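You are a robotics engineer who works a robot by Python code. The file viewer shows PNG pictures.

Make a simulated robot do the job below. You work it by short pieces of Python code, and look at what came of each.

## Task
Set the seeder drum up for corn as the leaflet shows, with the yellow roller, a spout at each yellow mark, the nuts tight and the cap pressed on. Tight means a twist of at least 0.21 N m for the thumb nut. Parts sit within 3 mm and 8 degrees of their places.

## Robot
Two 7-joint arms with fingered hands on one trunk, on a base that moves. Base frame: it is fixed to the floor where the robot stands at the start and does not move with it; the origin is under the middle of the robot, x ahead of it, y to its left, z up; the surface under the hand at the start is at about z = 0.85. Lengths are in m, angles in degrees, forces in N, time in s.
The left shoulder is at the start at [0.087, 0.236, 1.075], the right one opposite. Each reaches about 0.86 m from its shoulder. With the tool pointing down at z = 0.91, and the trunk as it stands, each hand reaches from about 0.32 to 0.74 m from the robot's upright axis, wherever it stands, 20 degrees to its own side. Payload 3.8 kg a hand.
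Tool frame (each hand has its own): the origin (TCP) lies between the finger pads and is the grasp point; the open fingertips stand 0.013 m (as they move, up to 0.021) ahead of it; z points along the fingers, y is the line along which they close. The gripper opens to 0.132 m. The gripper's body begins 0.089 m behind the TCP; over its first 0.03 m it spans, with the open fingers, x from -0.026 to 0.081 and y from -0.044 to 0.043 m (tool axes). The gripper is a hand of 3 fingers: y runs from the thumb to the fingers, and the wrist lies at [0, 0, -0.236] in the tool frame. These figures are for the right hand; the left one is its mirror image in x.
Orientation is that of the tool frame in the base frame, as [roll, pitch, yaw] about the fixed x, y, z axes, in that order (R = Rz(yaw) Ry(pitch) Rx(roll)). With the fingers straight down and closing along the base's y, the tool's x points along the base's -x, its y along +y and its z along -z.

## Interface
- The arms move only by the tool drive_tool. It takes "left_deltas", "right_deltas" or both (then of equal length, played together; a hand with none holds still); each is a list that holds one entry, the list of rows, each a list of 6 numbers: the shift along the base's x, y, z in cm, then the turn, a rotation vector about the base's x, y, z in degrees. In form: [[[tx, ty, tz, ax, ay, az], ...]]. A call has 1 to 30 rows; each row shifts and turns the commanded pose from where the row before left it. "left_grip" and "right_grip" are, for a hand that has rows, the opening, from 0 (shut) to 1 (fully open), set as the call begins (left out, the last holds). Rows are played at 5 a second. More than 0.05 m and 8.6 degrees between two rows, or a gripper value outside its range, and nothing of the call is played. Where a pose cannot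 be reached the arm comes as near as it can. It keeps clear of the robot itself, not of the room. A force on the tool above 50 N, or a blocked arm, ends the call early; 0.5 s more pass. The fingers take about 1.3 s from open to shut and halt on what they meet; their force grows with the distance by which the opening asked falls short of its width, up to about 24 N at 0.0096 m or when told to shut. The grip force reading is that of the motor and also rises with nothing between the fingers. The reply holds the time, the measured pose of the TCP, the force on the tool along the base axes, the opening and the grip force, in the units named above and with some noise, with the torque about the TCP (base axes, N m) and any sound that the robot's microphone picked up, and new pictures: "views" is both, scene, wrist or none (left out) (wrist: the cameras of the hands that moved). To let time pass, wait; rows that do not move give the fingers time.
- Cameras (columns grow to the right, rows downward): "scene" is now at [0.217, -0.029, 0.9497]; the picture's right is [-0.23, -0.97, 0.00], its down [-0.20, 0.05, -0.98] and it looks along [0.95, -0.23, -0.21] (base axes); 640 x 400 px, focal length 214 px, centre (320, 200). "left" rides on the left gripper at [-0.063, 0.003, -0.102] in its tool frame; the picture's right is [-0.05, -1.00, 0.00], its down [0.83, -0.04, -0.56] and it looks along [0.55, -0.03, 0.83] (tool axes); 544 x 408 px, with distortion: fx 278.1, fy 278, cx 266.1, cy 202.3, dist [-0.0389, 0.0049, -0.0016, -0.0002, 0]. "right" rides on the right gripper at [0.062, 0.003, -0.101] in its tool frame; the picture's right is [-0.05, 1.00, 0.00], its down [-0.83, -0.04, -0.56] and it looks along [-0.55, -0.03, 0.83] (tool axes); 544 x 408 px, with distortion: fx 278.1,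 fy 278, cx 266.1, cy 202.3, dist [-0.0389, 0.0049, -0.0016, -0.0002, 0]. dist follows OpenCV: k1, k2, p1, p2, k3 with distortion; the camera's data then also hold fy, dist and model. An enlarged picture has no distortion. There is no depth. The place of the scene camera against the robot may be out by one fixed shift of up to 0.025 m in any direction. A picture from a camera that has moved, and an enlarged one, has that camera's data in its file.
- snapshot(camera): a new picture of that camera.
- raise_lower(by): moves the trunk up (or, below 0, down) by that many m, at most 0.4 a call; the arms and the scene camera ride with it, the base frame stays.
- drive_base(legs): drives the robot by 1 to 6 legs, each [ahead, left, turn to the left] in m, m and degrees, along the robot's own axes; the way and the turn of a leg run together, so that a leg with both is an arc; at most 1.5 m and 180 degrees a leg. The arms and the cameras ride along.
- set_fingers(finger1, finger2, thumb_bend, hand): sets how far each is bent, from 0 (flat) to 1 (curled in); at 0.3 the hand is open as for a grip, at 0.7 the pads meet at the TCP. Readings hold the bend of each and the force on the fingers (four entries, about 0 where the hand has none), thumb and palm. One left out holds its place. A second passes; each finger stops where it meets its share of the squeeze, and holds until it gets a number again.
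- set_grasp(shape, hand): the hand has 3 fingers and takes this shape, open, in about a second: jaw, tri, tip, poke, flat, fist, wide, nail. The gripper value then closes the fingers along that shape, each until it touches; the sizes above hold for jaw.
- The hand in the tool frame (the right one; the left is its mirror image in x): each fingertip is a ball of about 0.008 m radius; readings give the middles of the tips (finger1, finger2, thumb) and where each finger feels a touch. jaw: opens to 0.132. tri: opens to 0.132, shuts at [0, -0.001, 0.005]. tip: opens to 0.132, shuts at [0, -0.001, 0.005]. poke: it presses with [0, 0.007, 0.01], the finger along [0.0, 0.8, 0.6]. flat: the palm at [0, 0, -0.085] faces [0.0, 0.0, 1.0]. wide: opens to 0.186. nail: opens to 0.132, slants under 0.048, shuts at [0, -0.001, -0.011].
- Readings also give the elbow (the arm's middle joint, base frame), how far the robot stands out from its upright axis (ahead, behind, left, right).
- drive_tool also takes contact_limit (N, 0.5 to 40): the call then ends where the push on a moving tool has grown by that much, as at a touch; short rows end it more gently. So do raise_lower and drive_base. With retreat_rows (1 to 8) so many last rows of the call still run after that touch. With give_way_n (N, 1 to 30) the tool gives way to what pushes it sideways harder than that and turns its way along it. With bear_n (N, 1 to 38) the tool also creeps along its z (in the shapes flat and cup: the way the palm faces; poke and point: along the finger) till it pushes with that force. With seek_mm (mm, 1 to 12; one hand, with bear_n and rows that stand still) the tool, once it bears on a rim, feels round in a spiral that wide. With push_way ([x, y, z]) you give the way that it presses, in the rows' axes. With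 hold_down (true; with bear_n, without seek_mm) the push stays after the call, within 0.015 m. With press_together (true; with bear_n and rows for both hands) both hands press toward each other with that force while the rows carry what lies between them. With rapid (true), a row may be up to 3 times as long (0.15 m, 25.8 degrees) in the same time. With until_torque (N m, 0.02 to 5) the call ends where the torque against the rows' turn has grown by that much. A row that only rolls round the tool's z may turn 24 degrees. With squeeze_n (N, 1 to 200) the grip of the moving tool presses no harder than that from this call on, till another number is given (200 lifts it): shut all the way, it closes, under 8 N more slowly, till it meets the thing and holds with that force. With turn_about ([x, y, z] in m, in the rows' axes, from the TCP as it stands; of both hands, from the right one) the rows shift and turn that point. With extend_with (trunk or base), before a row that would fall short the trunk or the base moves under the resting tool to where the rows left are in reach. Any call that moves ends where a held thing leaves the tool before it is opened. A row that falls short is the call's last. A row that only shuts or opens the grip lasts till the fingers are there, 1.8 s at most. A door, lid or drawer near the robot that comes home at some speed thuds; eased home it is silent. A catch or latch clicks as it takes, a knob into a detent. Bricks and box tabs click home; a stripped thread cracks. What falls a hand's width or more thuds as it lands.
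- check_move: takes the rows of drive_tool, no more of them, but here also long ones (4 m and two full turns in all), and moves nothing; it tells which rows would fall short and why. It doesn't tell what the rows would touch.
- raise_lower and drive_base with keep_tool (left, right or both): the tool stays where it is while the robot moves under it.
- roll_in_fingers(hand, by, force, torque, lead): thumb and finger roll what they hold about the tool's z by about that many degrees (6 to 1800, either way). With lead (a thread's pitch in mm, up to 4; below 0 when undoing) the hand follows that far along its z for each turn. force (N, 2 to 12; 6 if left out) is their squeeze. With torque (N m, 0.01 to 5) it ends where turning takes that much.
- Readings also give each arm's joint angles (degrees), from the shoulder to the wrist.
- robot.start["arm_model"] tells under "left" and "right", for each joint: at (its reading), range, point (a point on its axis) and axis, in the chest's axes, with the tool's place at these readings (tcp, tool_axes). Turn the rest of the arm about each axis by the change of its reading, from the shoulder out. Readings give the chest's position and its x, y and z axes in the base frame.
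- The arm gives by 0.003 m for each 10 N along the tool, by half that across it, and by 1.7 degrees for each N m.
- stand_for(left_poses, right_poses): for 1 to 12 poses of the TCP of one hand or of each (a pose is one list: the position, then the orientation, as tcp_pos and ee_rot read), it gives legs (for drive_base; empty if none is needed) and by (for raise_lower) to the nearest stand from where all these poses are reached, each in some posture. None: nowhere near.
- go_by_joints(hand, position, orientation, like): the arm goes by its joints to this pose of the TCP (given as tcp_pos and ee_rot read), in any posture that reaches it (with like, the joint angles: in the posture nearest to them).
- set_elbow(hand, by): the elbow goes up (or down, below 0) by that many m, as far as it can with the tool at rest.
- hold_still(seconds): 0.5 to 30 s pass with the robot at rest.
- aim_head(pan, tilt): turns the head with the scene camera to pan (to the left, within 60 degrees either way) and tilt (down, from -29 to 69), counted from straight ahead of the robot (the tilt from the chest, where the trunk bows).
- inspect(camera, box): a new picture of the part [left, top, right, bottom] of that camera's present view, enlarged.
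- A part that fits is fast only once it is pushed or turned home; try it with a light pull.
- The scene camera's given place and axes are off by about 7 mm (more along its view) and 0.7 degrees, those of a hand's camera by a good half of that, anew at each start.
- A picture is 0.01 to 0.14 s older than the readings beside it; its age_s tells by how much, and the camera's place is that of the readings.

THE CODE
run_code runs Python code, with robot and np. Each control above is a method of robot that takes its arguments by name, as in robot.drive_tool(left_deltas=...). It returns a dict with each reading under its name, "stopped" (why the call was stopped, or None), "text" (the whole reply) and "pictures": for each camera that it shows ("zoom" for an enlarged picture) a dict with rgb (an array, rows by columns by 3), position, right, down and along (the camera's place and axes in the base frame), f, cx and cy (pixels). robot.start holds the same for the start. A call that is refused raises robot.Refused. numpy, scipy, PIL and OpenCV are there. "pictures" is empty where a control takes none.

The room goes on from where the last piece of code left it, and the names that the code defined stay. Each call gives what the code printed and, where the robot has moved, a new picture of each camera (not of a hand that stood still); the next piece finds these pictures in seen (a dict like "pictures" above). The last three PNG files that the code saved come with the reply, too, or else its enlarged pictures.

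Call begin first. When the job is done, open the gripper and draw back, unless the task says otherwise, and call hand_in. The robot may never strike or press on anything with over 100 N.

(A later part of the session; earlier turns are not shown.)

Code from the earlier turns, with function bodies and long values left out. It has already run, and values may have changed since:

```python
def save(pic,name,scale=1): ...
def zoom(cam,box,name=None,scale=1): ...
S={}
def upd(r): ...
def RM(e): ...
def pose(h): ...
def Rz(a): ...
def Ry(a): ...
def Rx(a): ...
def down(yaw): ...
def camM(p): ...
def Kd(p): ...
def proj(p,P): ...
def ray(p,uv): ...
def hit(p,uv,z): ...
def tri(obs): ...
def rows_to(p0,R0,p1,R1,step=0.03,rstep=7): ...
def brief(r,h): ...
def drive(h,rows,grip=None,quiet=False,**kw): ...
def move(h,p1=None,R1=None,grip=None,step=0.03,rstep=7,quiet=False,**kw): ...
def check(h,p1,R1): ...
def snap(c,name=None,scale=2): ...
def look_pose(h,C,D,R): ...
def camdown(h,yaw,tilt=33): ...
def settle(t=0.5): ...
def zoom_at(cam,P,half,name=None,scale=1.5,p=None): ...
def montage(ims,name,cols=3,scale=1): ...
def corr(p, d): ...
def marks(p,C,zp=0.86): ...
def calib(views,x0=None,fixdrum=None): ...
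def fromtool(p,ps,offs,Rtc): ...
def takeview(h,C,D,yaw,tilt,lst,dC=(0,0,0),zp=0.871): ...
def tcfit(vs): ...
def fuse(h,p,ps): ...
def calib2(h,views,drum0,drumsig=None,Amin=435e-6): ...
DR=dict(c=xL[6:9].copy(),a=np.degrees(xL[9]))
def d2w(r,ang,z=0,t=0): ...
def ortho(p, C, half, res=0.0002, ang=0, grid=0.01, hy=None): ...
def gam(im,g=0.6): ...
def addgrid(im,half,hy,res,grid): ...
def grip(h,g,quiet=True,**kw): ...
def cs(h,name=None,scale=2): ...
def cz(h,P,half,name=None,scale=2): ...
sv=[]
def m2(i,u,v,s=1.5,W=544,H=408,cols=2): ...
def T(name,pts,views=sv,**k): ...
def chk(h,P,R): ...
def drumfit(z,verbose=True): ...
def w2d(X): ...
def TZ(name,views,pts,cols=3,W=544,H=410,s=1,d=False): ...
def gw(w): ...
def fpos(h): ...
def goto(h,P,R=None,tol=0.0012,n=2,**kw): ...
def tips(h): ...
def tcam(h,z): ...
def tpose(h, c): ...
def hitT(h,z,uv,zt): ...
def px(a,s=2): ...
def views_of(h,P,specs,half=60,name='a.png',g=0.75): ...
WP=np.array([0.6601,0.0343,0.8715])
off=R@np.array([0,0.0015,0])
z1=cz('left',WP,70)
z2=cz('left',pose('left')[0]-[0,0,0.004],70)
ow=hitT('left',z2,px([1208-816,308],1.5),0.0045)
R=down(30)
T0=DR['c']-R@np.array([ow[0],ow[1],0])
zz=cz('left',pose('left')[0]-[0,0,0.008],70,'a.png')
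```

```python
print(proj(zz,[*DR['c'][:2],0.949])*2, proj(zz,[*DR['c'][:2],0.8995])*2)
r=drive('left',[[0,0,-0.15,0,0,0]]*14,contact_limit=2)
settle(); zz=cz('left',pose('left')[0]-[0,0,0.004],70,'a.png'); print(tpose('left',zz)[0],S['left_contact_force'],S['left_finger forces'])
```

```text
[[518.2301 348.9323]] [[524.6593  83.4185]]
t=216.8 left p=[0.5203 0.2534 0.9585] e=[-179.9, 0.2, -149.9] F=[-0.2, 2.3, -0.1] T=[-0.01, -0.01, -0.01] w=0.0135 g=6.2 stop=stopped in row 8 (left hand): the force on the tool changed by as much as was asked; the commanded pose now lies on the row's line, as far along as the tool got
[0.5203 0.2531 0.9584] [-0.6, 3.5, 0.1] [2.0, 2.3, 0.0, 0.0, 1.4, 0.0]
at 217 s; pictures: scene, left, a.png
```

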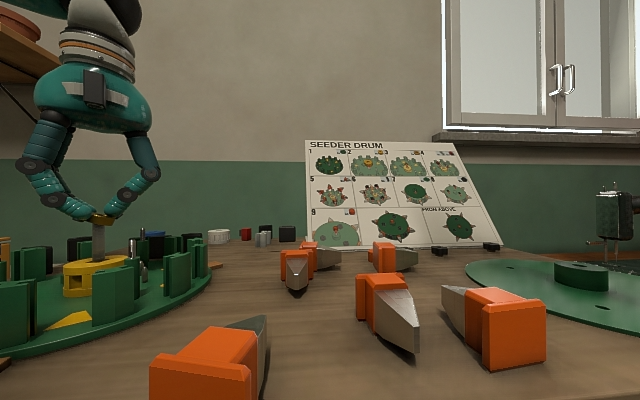

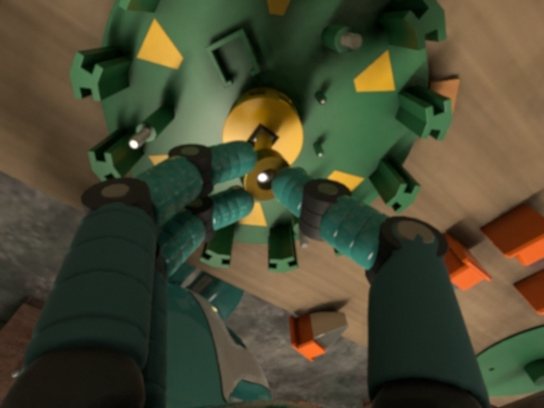

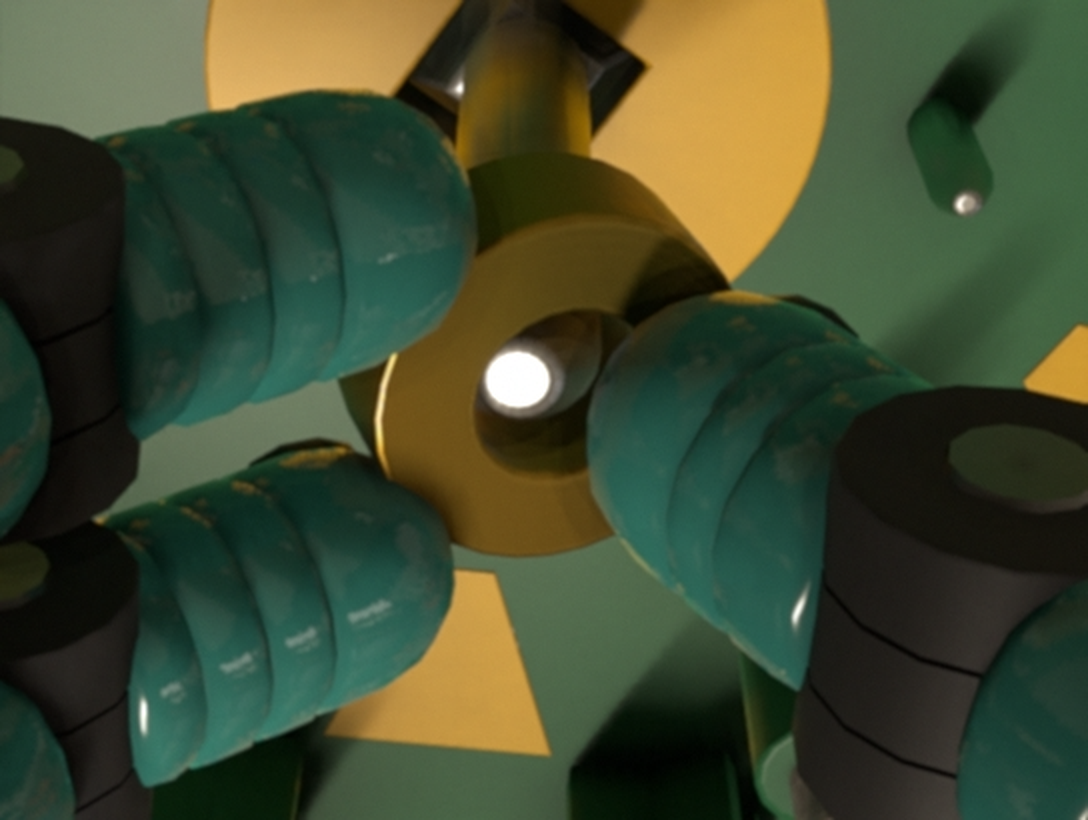

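```python
r=grip('left',gw(0.028),quiet=False); settle()
zz=cz('left',pose('left')[0]-[0,0,0.02],90,'a.png'); zs=zoom_at('scene',[0.519,0.255,0.93],60,'b.png')
```

```text
t=218.4 left p=[0.5202 0.2518 0.9583] e=[-179.9, 0.2, -149.9] F=[-0.6, -0.2, -0.1] T=[-0.01, 0.02, -0.01] w=0.0278 g=0.1 stop=None
at 219 s; pictures: scene, left, a.png, b.png
```

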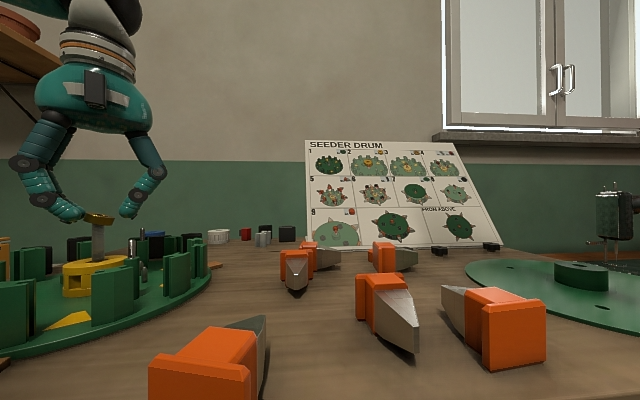

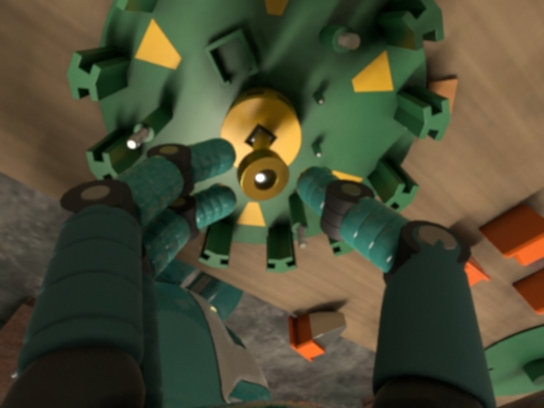

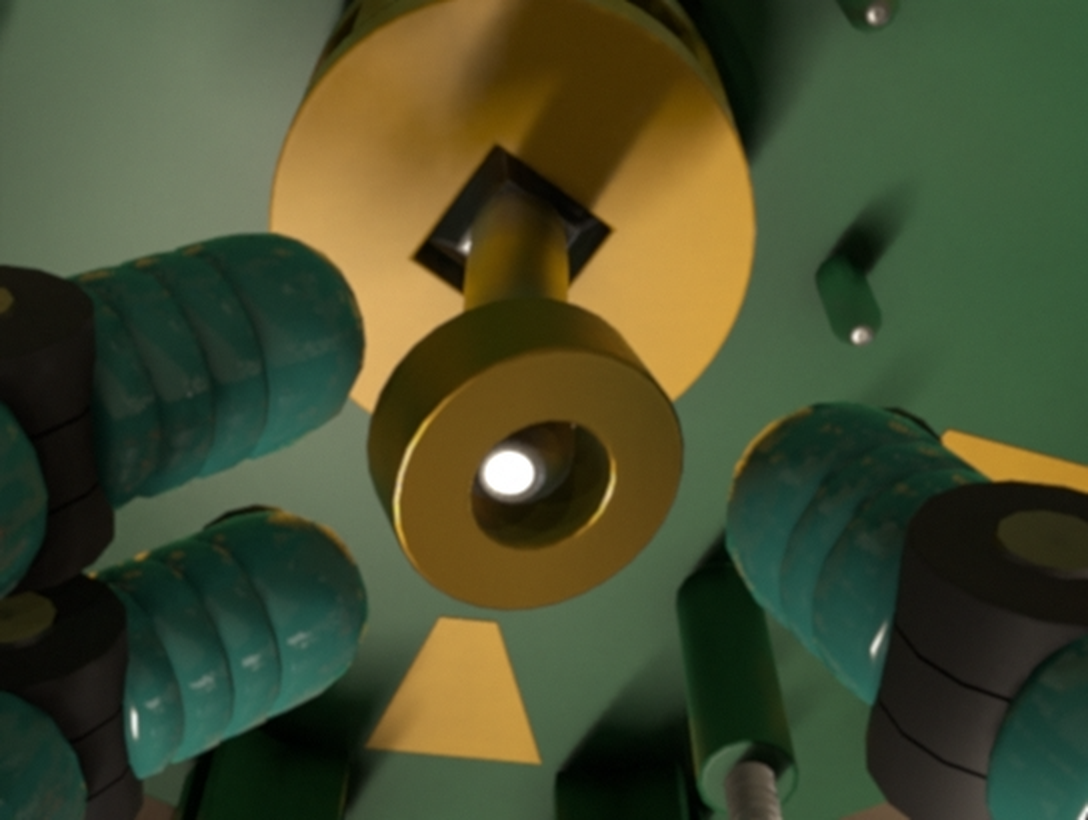

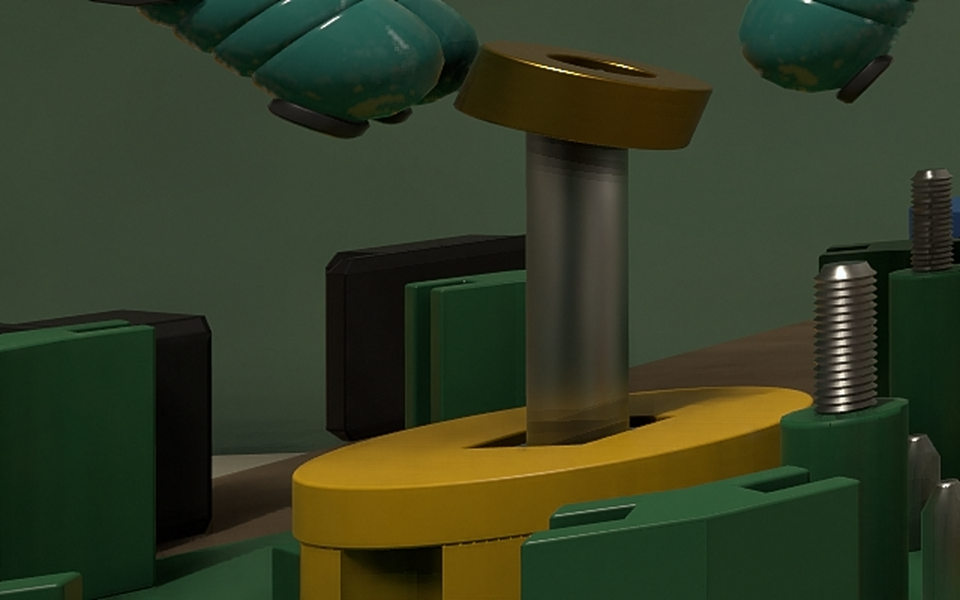

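```python
drive('left',[[0,0,0.5,0,0,0]]*3)
grip('left',gw(0.0075)); print(tips('left'))
R=down(30); T0=DR['c']-R@np.array([0,0.003,0])
goto('left',[T0[0],T0[1],0.970],R,tol=0.0008)
zz=cz('left',pose('left')[0]-[0,0,0.012],90,'a.png'); print(hitT('left',zz,proj(zz,[*DR['c'][:2],0.949]),0.021))
```

```text
t=219.9 left p=[0.5208 0.2519 0.9747] e=[-179.9, 0.2, -149.9] F=[0.1, 0.2, 0.1] T=[0.02, 0.01, -0.03] w=0.0279 g=0.1 stop=None
[[-0.0124  0.011   0.0051]
 [ 0.0126  0.0106  0.0048]
 [-0.0005 -0.0109  0.0029]]
t=223.8 left p=[0.5197 0.2518 0.9688] e=[179.8, -0.1, -149.8] F=[-0.3, -0.7, 1.3] T=[0.0, 0.0, -0.04] w=0.0067 g=0.0 stop=None
[[-0.      0.0024  0.021 ]]
at 224 s; pictures: scene, left, a.png
```

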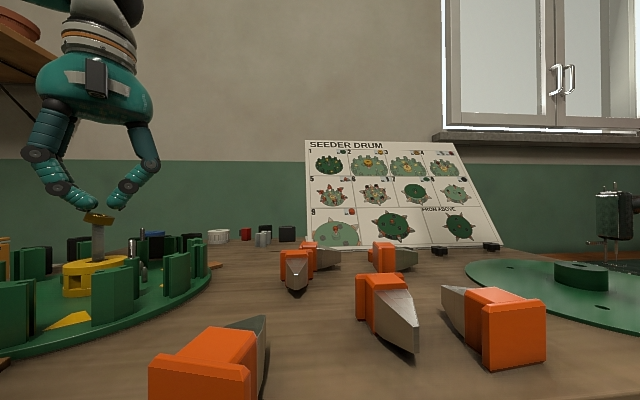

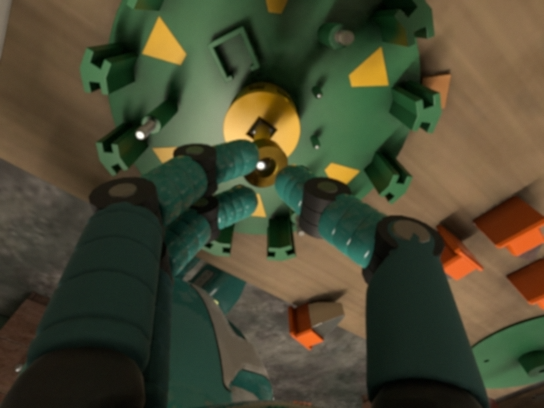

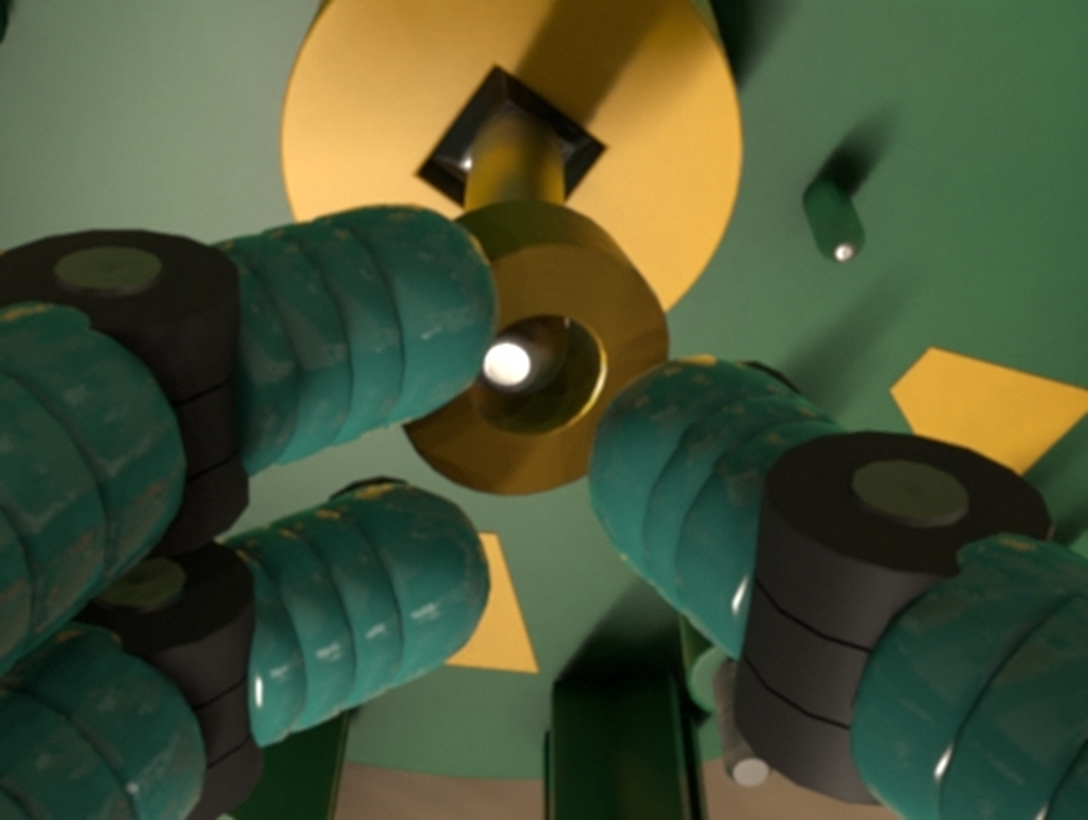

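```python
r=drive('left',[[0,0,-0.1,0,0,0]]*14,contact_limit=3)
settle(); zz=cz('left',pose('left')[0]-[0,0,0.02],90); zs=zoom_at('scene',[0.519,0.255,0.93],60); montage([zz,zs],'a.png',2,1.3)
```

```text
t=227.1 left p=[0.5202 0.2525 0.956 ] e=[179.7, -0.2, -149.8] F=[-0.8, 1.9, 0.7] T=[0.03, 0.03, 0.0] w=0.0065 g=0.0 stop=None
at 228 s; pictures: scene, left, a.png
```

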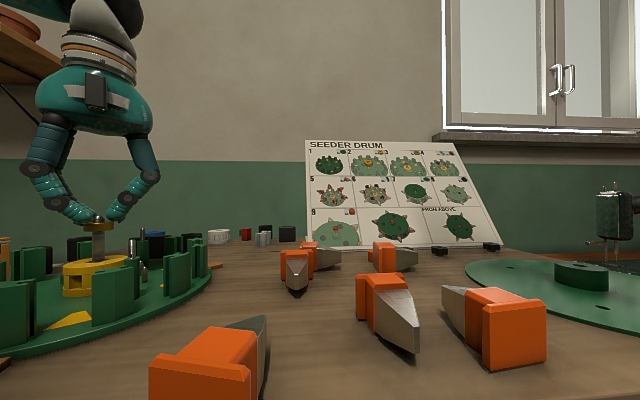

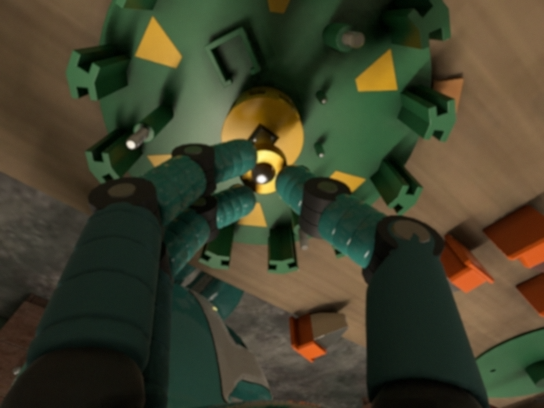

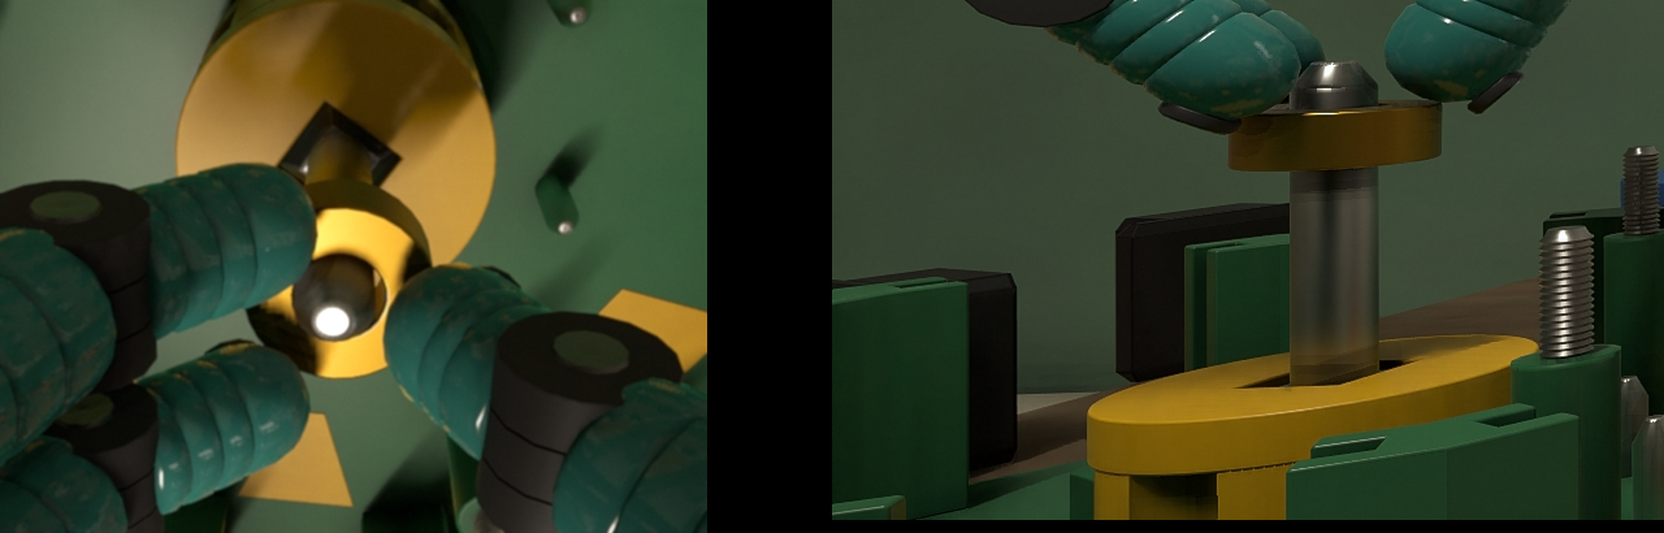

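```python
r=drive('left',[[-0.04,0.08,0,0,0,0]])
r=drive('left',[[0,0,-0.2,0,0,0]]*19,contact_limit=4)
settle(); zz=cz('left',pose('left')[0]-[0,0,0.01],90); zs=zoom_at('scene',[0.519,0.255,0.92],60); montage([zz,zs],'a.png',2,1.3)
```

```text
t=228.7 left p=[0.5199 0.2524 0.9546] e=[179.7, -0.1, -149.8] F=[0.2, 2.0, -0.1] T=[0.05, -0.01, -0.02] w=0.0071 g=0.0 stop=None
t=233.0 left p=[0.5199 0.2533 0.923 ] e=[179.7, -0.1, -149.8] F=[0.1, -0.6, 1.9] T=[0.02, 0.02, -0.05] w=0.0069 g=0.1 stop=stopped in row 19 (left hand): the force on the tool changed by as much as was asked; the commanded pose now lies on the row's line, as far along as the tool got
at 233 s; pictures: scene, left, a.png
```

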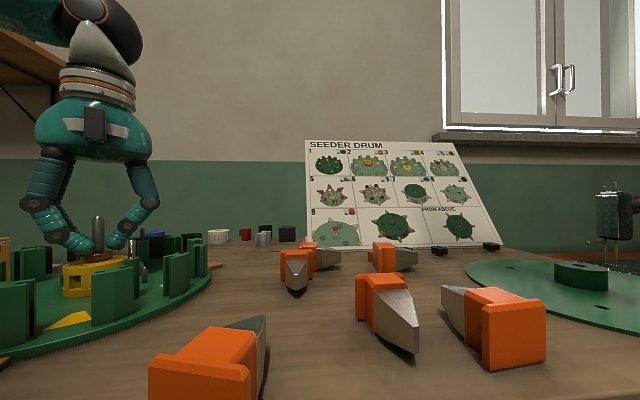

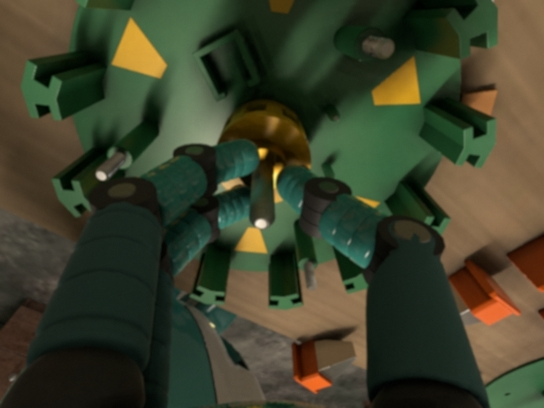

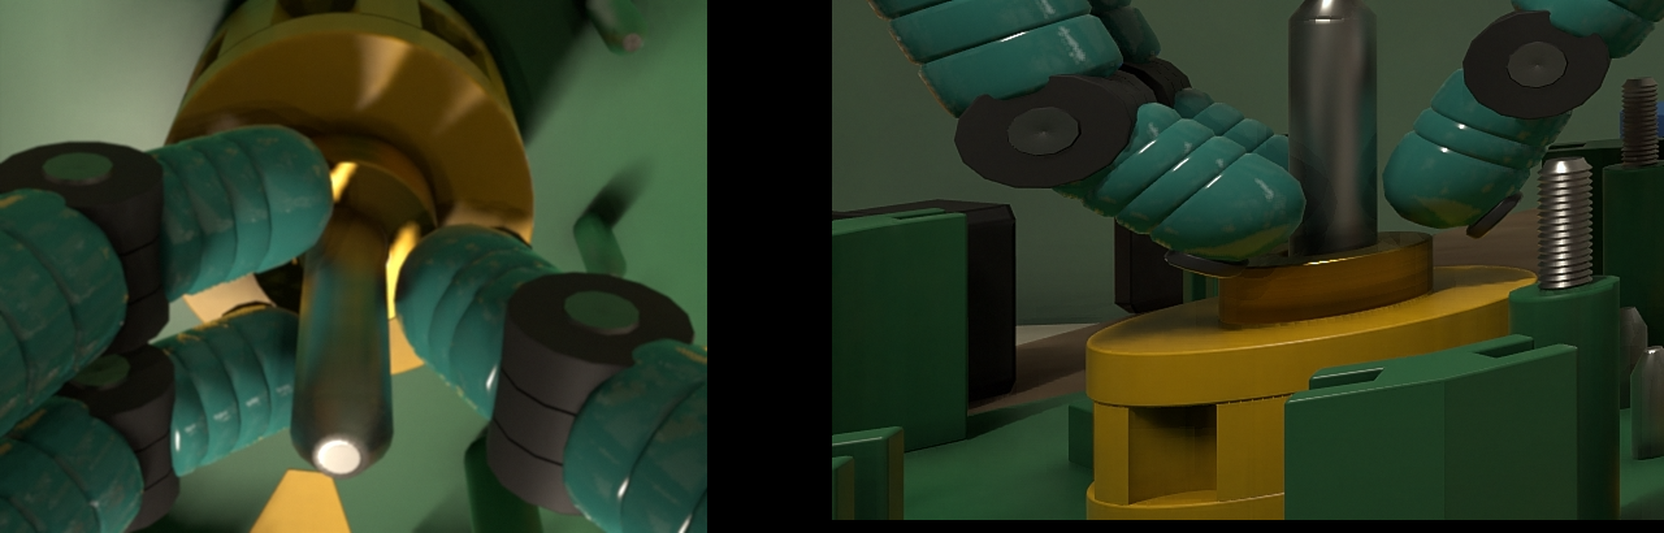

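```python
grip('left',gw(0.03)); drive('left',[[0,0,1.5,0,0,0]]*5,quiet=True)
grip('left',gw(0.06))
GP=np.array([0.762,0.097,0.891])
move('left',[0.70,0.15,1.0],down(0),quiet=True)
gv=views_of('left',GP,[(0,33,0.2),(0,5,0.2),(90,5,0.2)],half=62,name=None)
BP=np.array([0.826,0.155,0.888])
bv=views_of('left',BP,[(90,5,0.2),(0,33,0.2),(0,55,0.2)],half=62,name=None)
montage([gam(o['rgb'],0.75) for o in gv+bv],'a.png',3)
```

```text
at 253 s; pictures: scene, left, a.png
```

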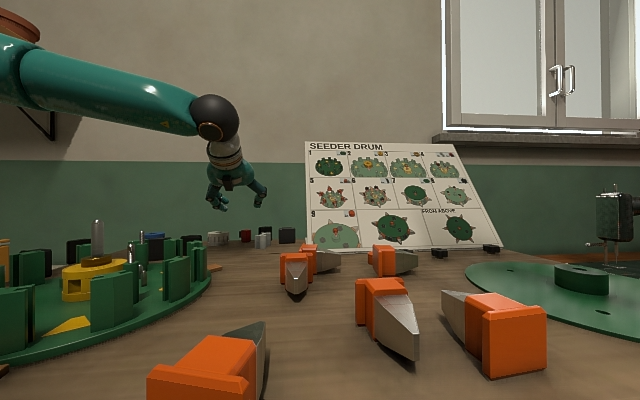

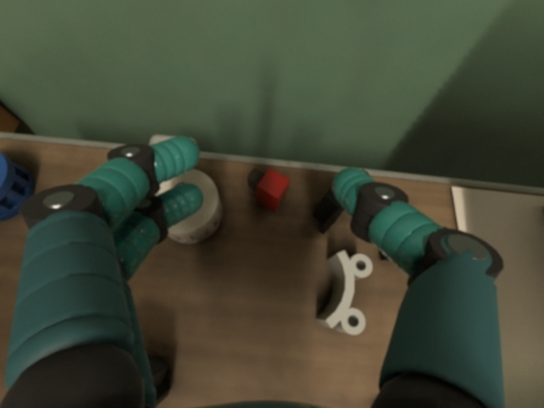

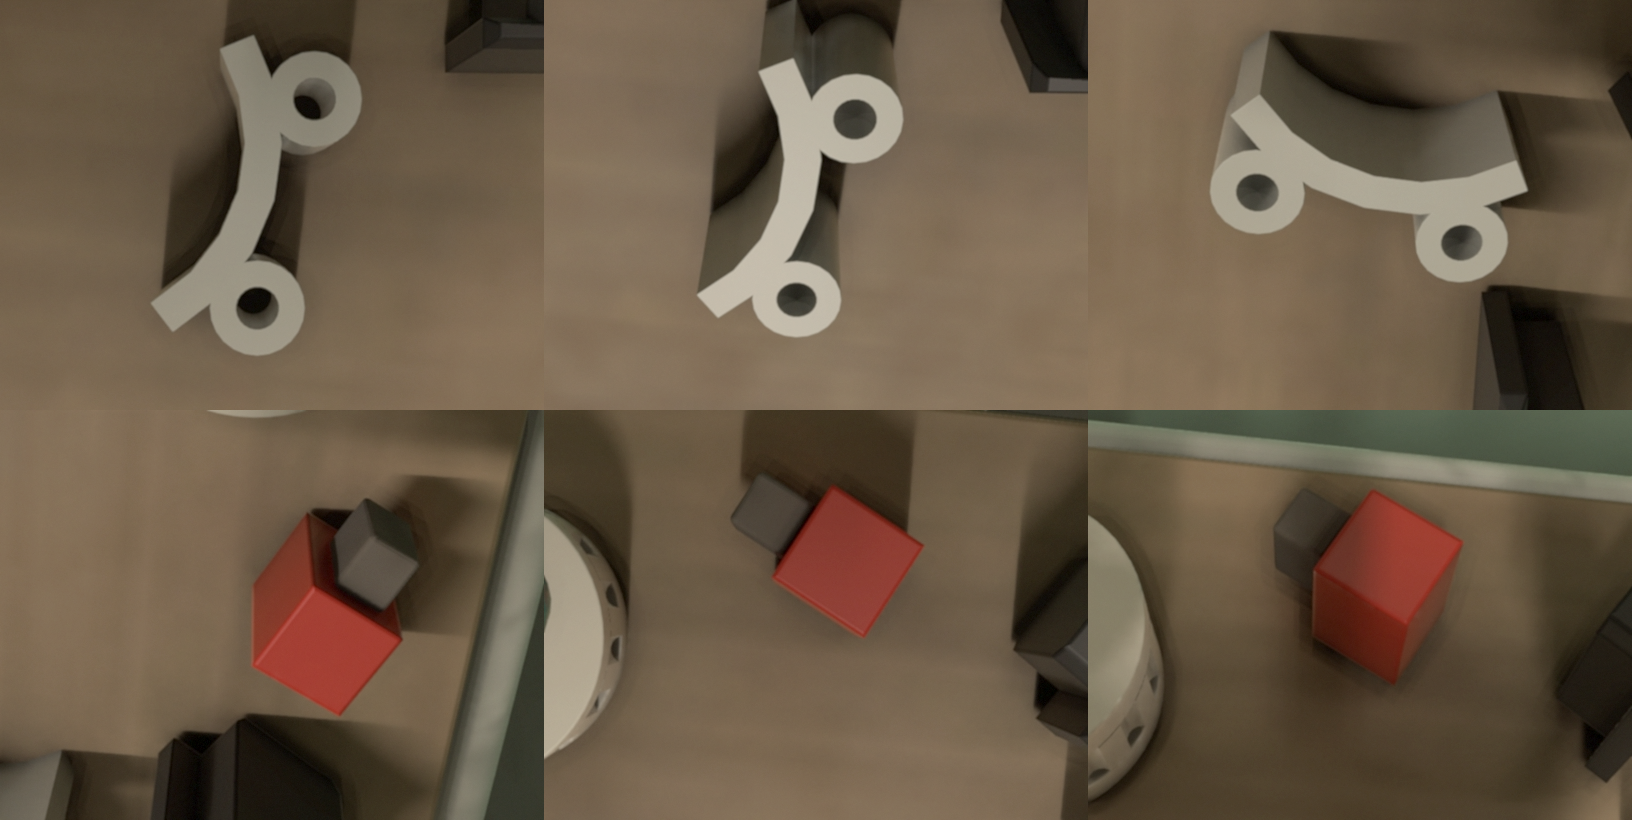

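```python
V=gv+bv
gh1=TZ('h1',V,[(0,314,99),(1,855,119),(2,1461,243)]); gh2=TZ('h2',V,[(0,257,308),(1,796,300),(2,1257,192)])
print(np.linalg.norm(gh1-gh2),np.degrees(np.arctan2(*(gh1-gh2)[[1,0]])))
b=[TZ('b',V,[(3,402,638),(4,833,485),(5,1373,490)]),TZ('b',V,[(3,340,715),(4,924,545),(5,1463,541)]),TZ('b',V,[(3,252,666),(4,865,638),(5,1405,624)]),TZ('b',V,[(3,315,586),(4,772,578),(5,1315,571)])]
b=np.array(b); print(b.mean(0),[ (round(np.linalg.norm(b[i]-b[i-1]),5),round(np.degrees(np.arctan2(*(b[i]-b[i-1])[[1,0]])),2)) for i in range(4)])
gm=(gh1+gh2)/2; ga=np.degrees(np.arctan2(*(gh1-gh2)[[1,0]]))
save(gam(ortho(gv[0],gm,0.035,0.0001,ga+90,0.005),0.75),'a.png')
save(gam(np.mean([ortho(v,[0.80,0.11,0.895],0.08,0.0002,0,0.01).astype(float) for v in [sv[2]]],0),0.75),'b.png')
```

```text
h1 [0.7792 0.0915 0.8935]  [-1.5  1.5  0.3 -1.2  0.4  1.3]
h2 [0.7446 0.0992 0.8933]  [-2.3  1.5  0.7 -1.5  0.2  1.7]
0.03537405643208258 -12.685104569320295
b [0.8479 0.1531 0.8911]  [-1.8 -1.  -0.9 -0.8  1.7 -1.2]
b [0.8387 0.1377 0.8918]  [-1.9 -1.1 -1.1 -0.9  2.  -1.3]
b [0.823  0.147  0.8922]  [-2.  -1.  -2.5 -1.1  3.4 -1.1]
b [0.8322 0.1623 0.8914]  [-3.6 -1.7 -0.2 -1.7  1.7 -2.1]
[0.8354 0.15   0.8916] [(np.float64(0.01817), np.float64(-30.54)), (np.float64(0.01795), np.float64(-120.83)), (np.float64(0.01828), np.float64(149.43)), (np.float64(0.01795), np.float64(58.84))]
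at 253 s; pictures: a.png, b.png
```

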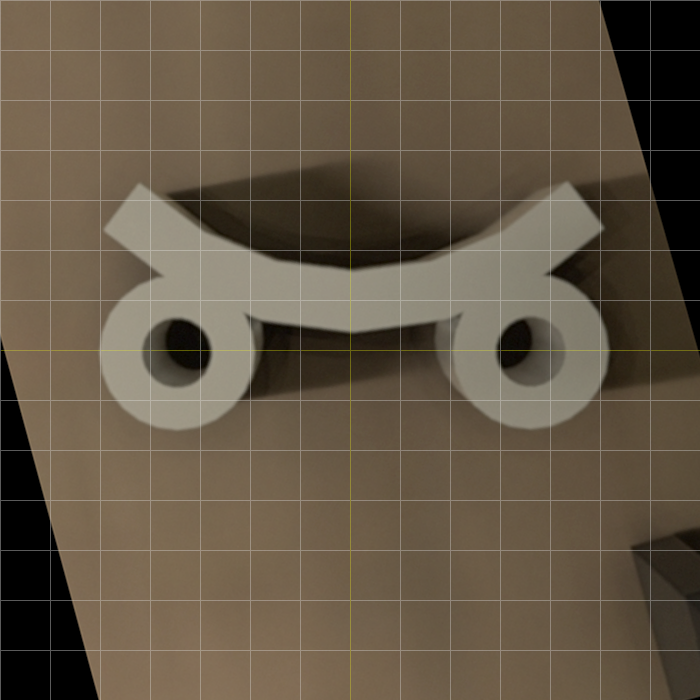

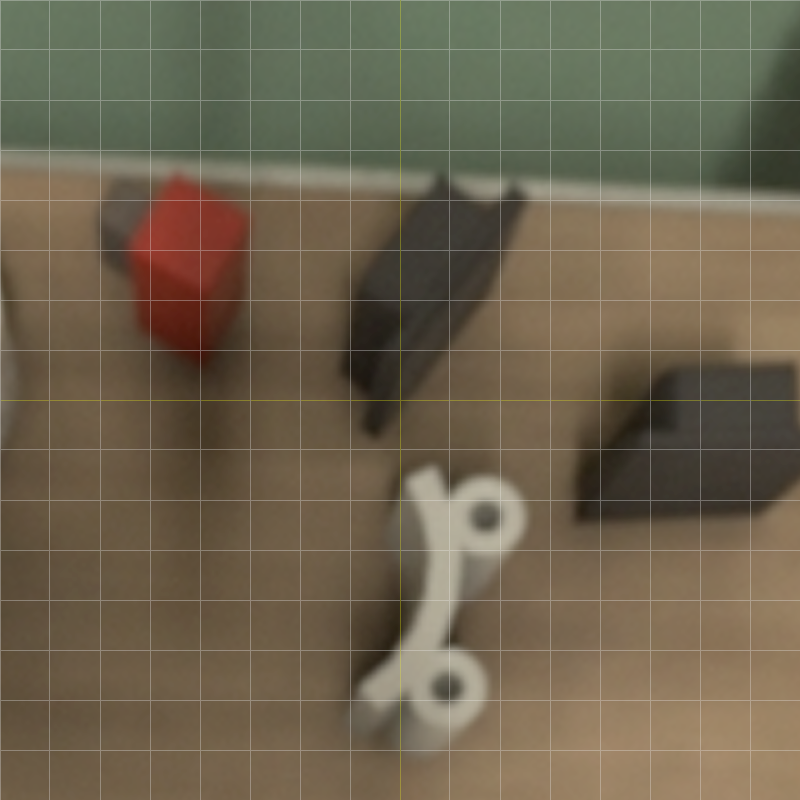

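```python
BP=b.mean(0)
move('left',[0.78,0.14,0.99],camdown('left',0,33),quiet=True)
kv=views_of('left',np.array([0.812,0.085,0.90]),[(0,33,0.21),(90,10,0.21),(45,10,0.21)],half=95,name=None)
montage([gam(o['rgb'],0.5) for o in kv],'a.png',2,1.5)
```

```text
at 262 s; pictures: scene, left, a.png
```

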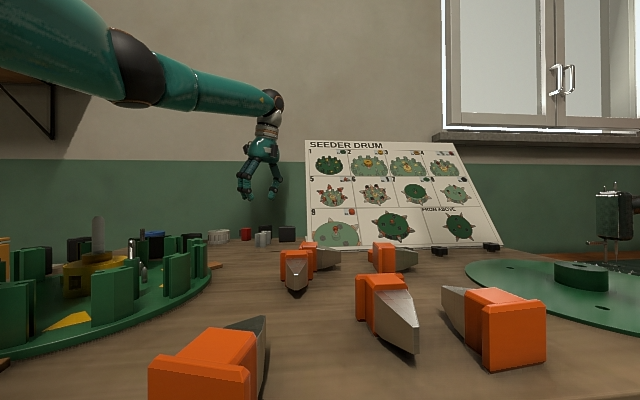

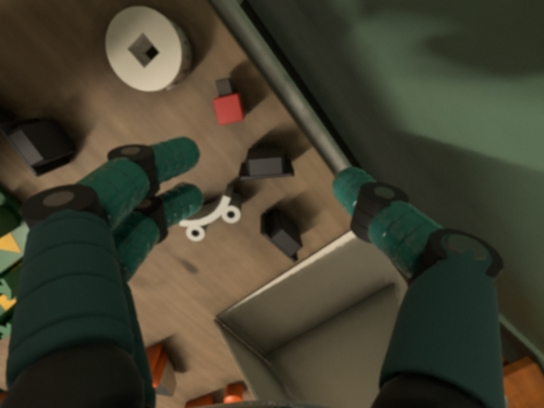

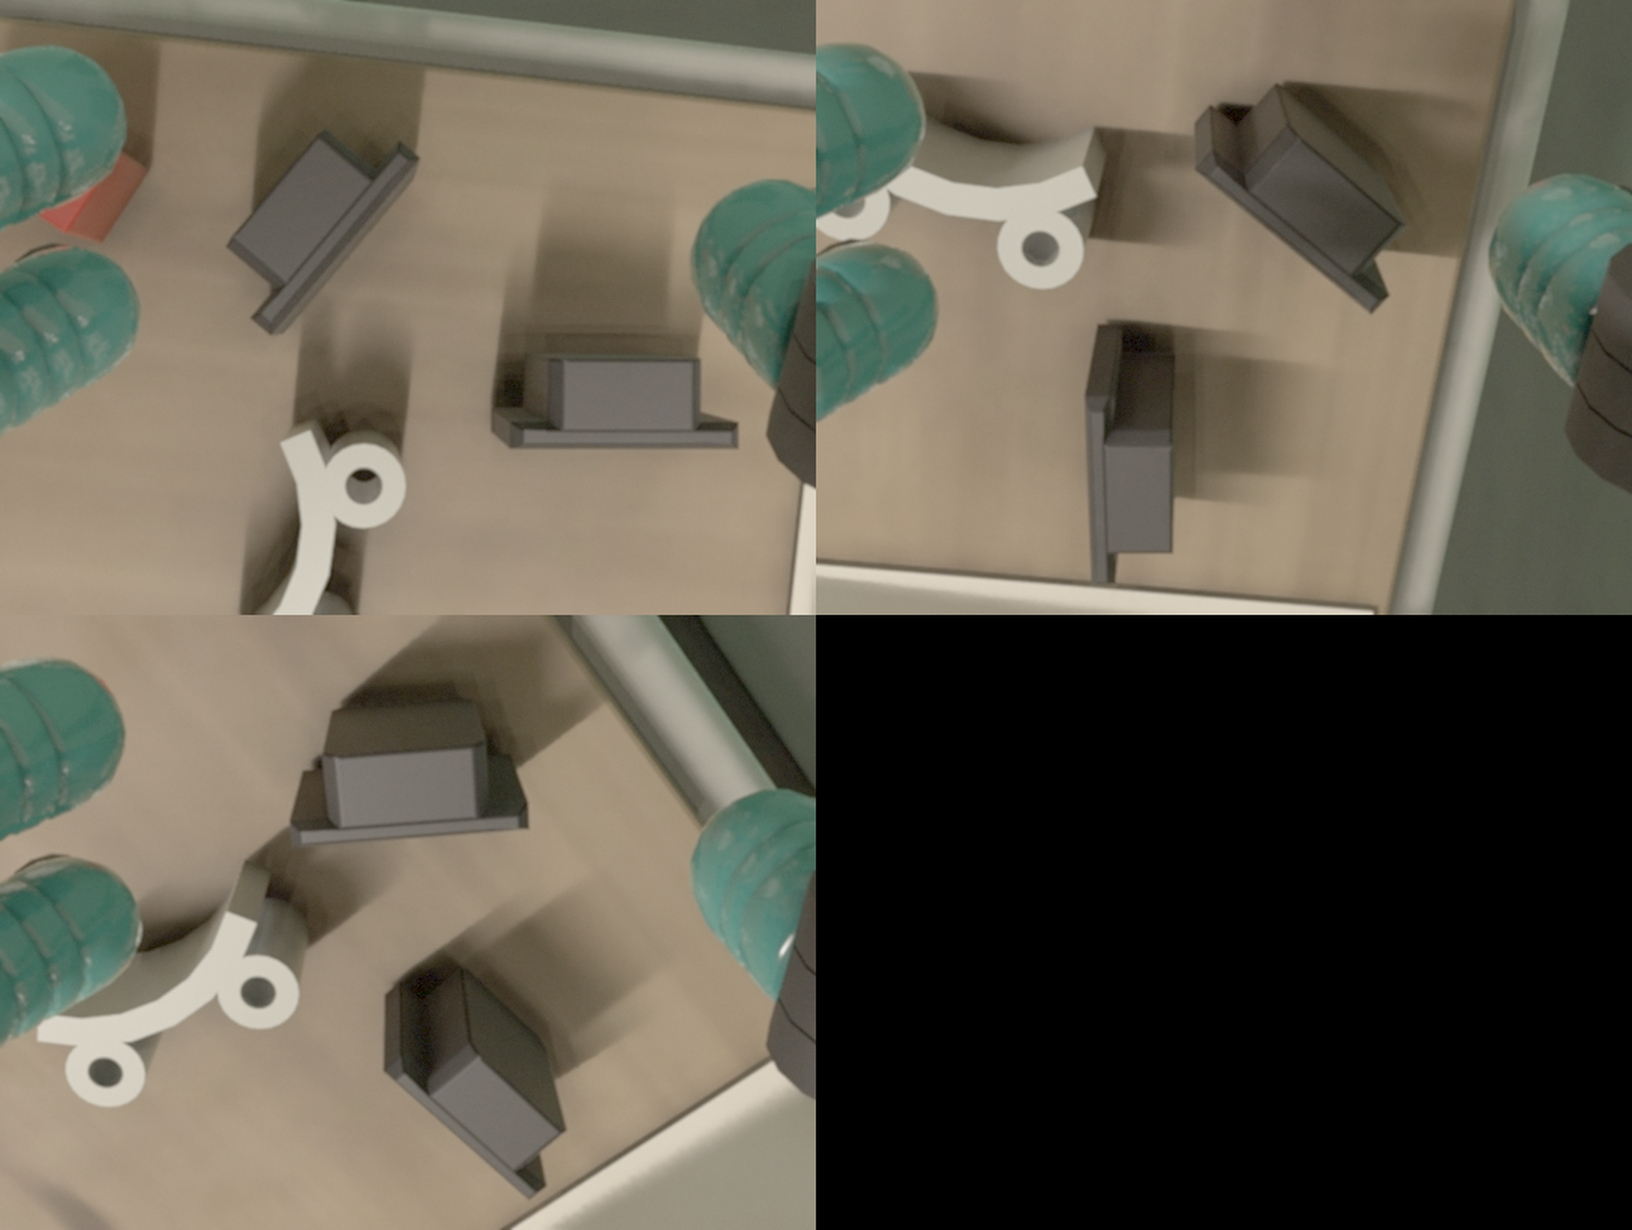

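```python
k=dict(cols=2,s=1.5)
TZ('b2 top corner',kv,[(0,565,360),(1,1171,446),(2,474,1056)],**k)
TZ('b2 top corner',kv,[(0,692,360),(1,1172,549),(2,561,1130)],**k)
TZ('b1 top corner',kv,[(0,236,236),(1,1295,134),(2,336,757)],**k)
save(gam(ortho(kv[0],[0.81,0.08,0.9005],0.06,0.0001,0,0.01),0.5),'a.png')
```

```text
b2 top corner [0.8035 0.0567 0.9013]  [-0.5  0.7 -0.   0.7  0.4 -0.7]
b2 top corner [0.8048 0.0331 0.9004]  [ 1.2 -0.1  0.6  1.  -1.9 -1.2]
b1 top corner [0.8229 0.1163 0.8986]  [ 0.8  1.8  1.7  2.3 -2.  -2.3]
at 262 s; pictures: a.png
```

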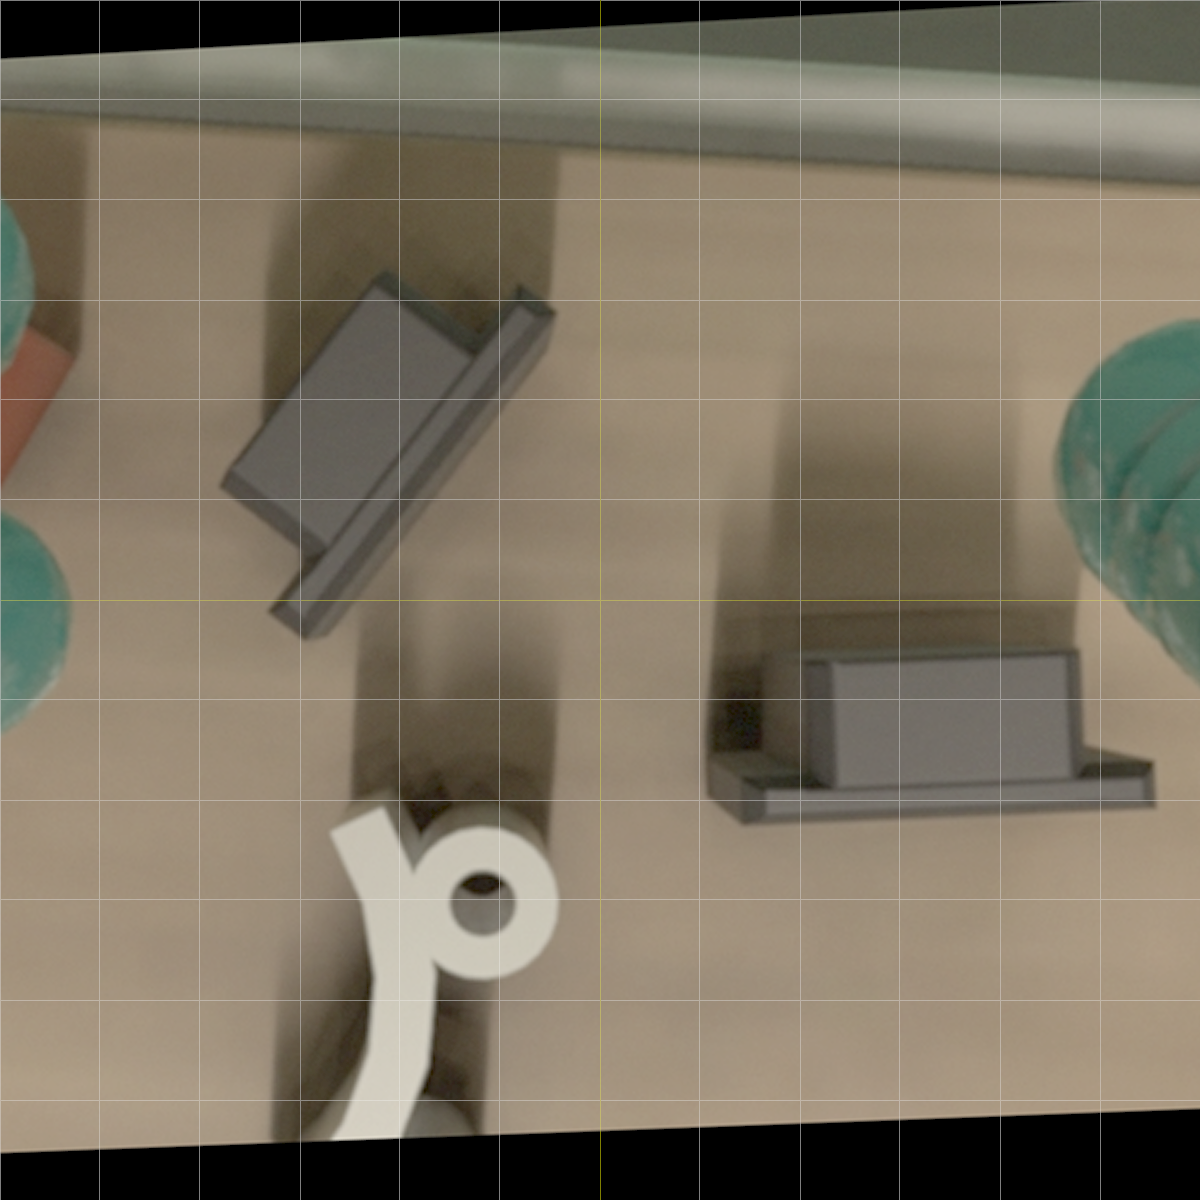

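```python
gu=Rz(ga)[:,0]; gvv=Rz(ga)[:,1]
Pg=gm+0.0012*gu+0.0019*gvv; Rg=down(ga+191-90)
move('left',[Pg[0],Pg[1]+0.01,0.95],Rg,grip=gw(0.052),quiet=True)
goto('left',[Pg[0],Pg[1],0.915],Rg,tol=0.0008)
r=drive('left',[[0,0,-0.2,0,0,0]]*6,contact_limit=2)
settle(); z0=cz('left',gm,110,'a.png'); print(tpose('left',z0)[0]-Pg,tips('left'))
```

```text
t=266.5 left p=[0.7637 0.0951 0.916 ] e=[179.9, 0.1, -91.8] F=[-0.4, 0.0, -1.0] T=[0.0, -0.04, 0.01] w=0.0521 g=0.1 stop=None
t=268.0 left p=[0.7642 0.0974 0.9038] e=[179.9, 0.0, -91.8] F=[-1.3, 0.0, -0.7] T=[0.0, 0.0, -0.04] w=0.0521 g=0.0 stop=None
[0.0006 0.001  0.0098] [[-0.0121  0.0335  0.0048]
 [ 0.0119  0.0336  0.0052]
 [ 0.     -0.0346  0.0039]]
at 268 s; pictures: scene, left, a.png
```

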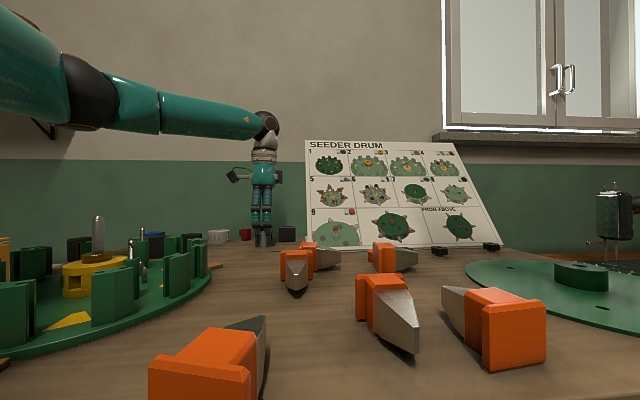

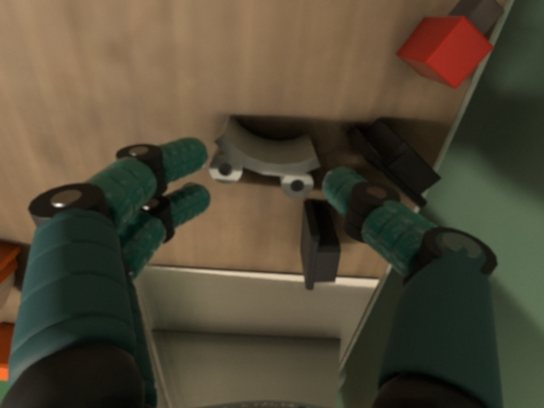

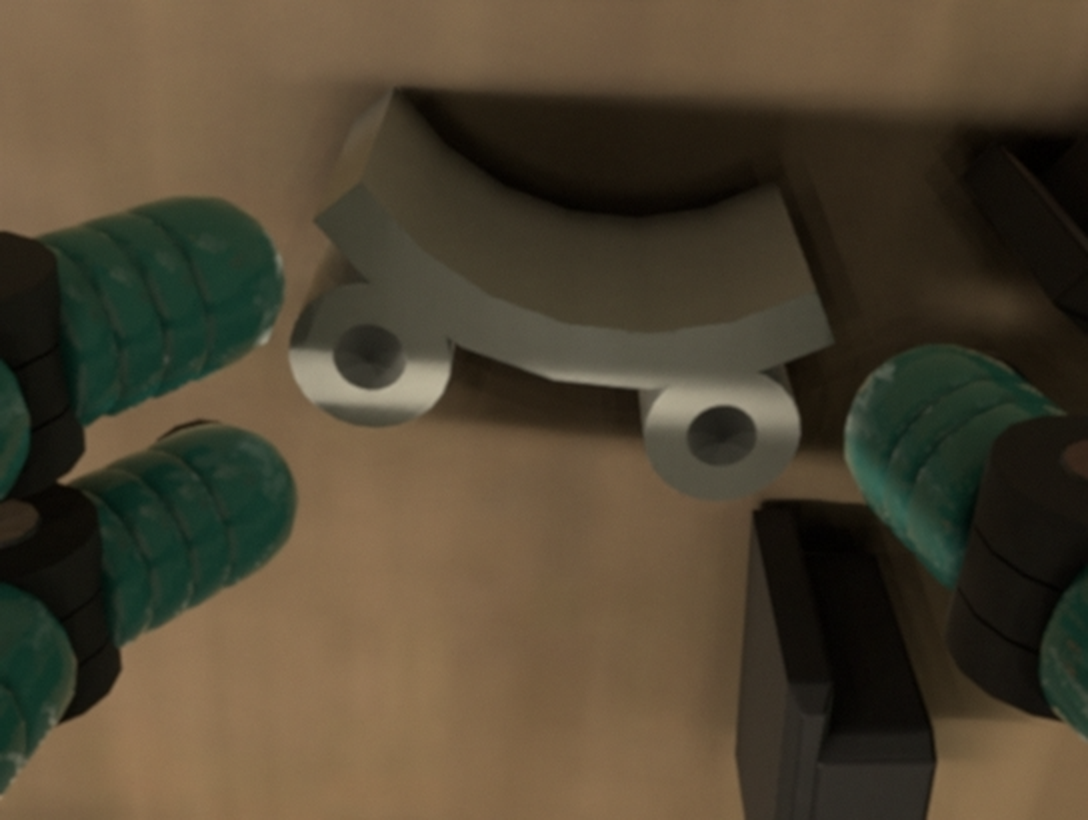

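```python
print(hitT('left',z0,px([[369,356],[721,435]]),0.0098))
r=drive('left',[[-0.005,-0.012,-0.19,0,0,0]]*6,contact_limit=2)
settle(); z0=cz('left',gm,110); print(tpose('left',z0)[0]-Pg)
r=grip('left',0,quiet=False,squeeze_n=10); settle(); print(S['left_finger forces'],tips('left'))
z1=cz('left',gm,110); Pz=tpose('left',z1)[0]; print(Pz)
montage([gam(z0['rgb'],.7),gam(z1['rgb'],.7)],'a.png',2,1.5)
```

```text
[[-0.0022  0.0191  0.0098]
 [ 0.0046 -0.0153  0.0098]]
t=270.1 left p=[0.7628 0.0968 0.8917] e=[179.9, 0.1, -91.8] F=[-0.8, -0.1, 0.3] T=[-0.03, 0.0, -0.01] w=0.0521 g=0.0 stop=None
[-0.0001  0.0003 -0.0017]
t=271.5 left p=[0.7628 0.0969 0.8921] e=[179.9, 0.1, -91.8] F=[-0.1, 1.2, 0.0] T=[0.0, 0.0, 0.0] w=0.042 g=0.2 stop=None
[0.2, 0.3, 0.0, 0.0, 0.4, 0.0] [[-0.0116  0.0319  0.0052]
 [ 0.0127  0.0171  0.0063]
 [-0.0009 -0.0317  0.0042]]
[0.7634 0.0972 0.8919]
at 272 s; pictures: scene, left, a.png
```

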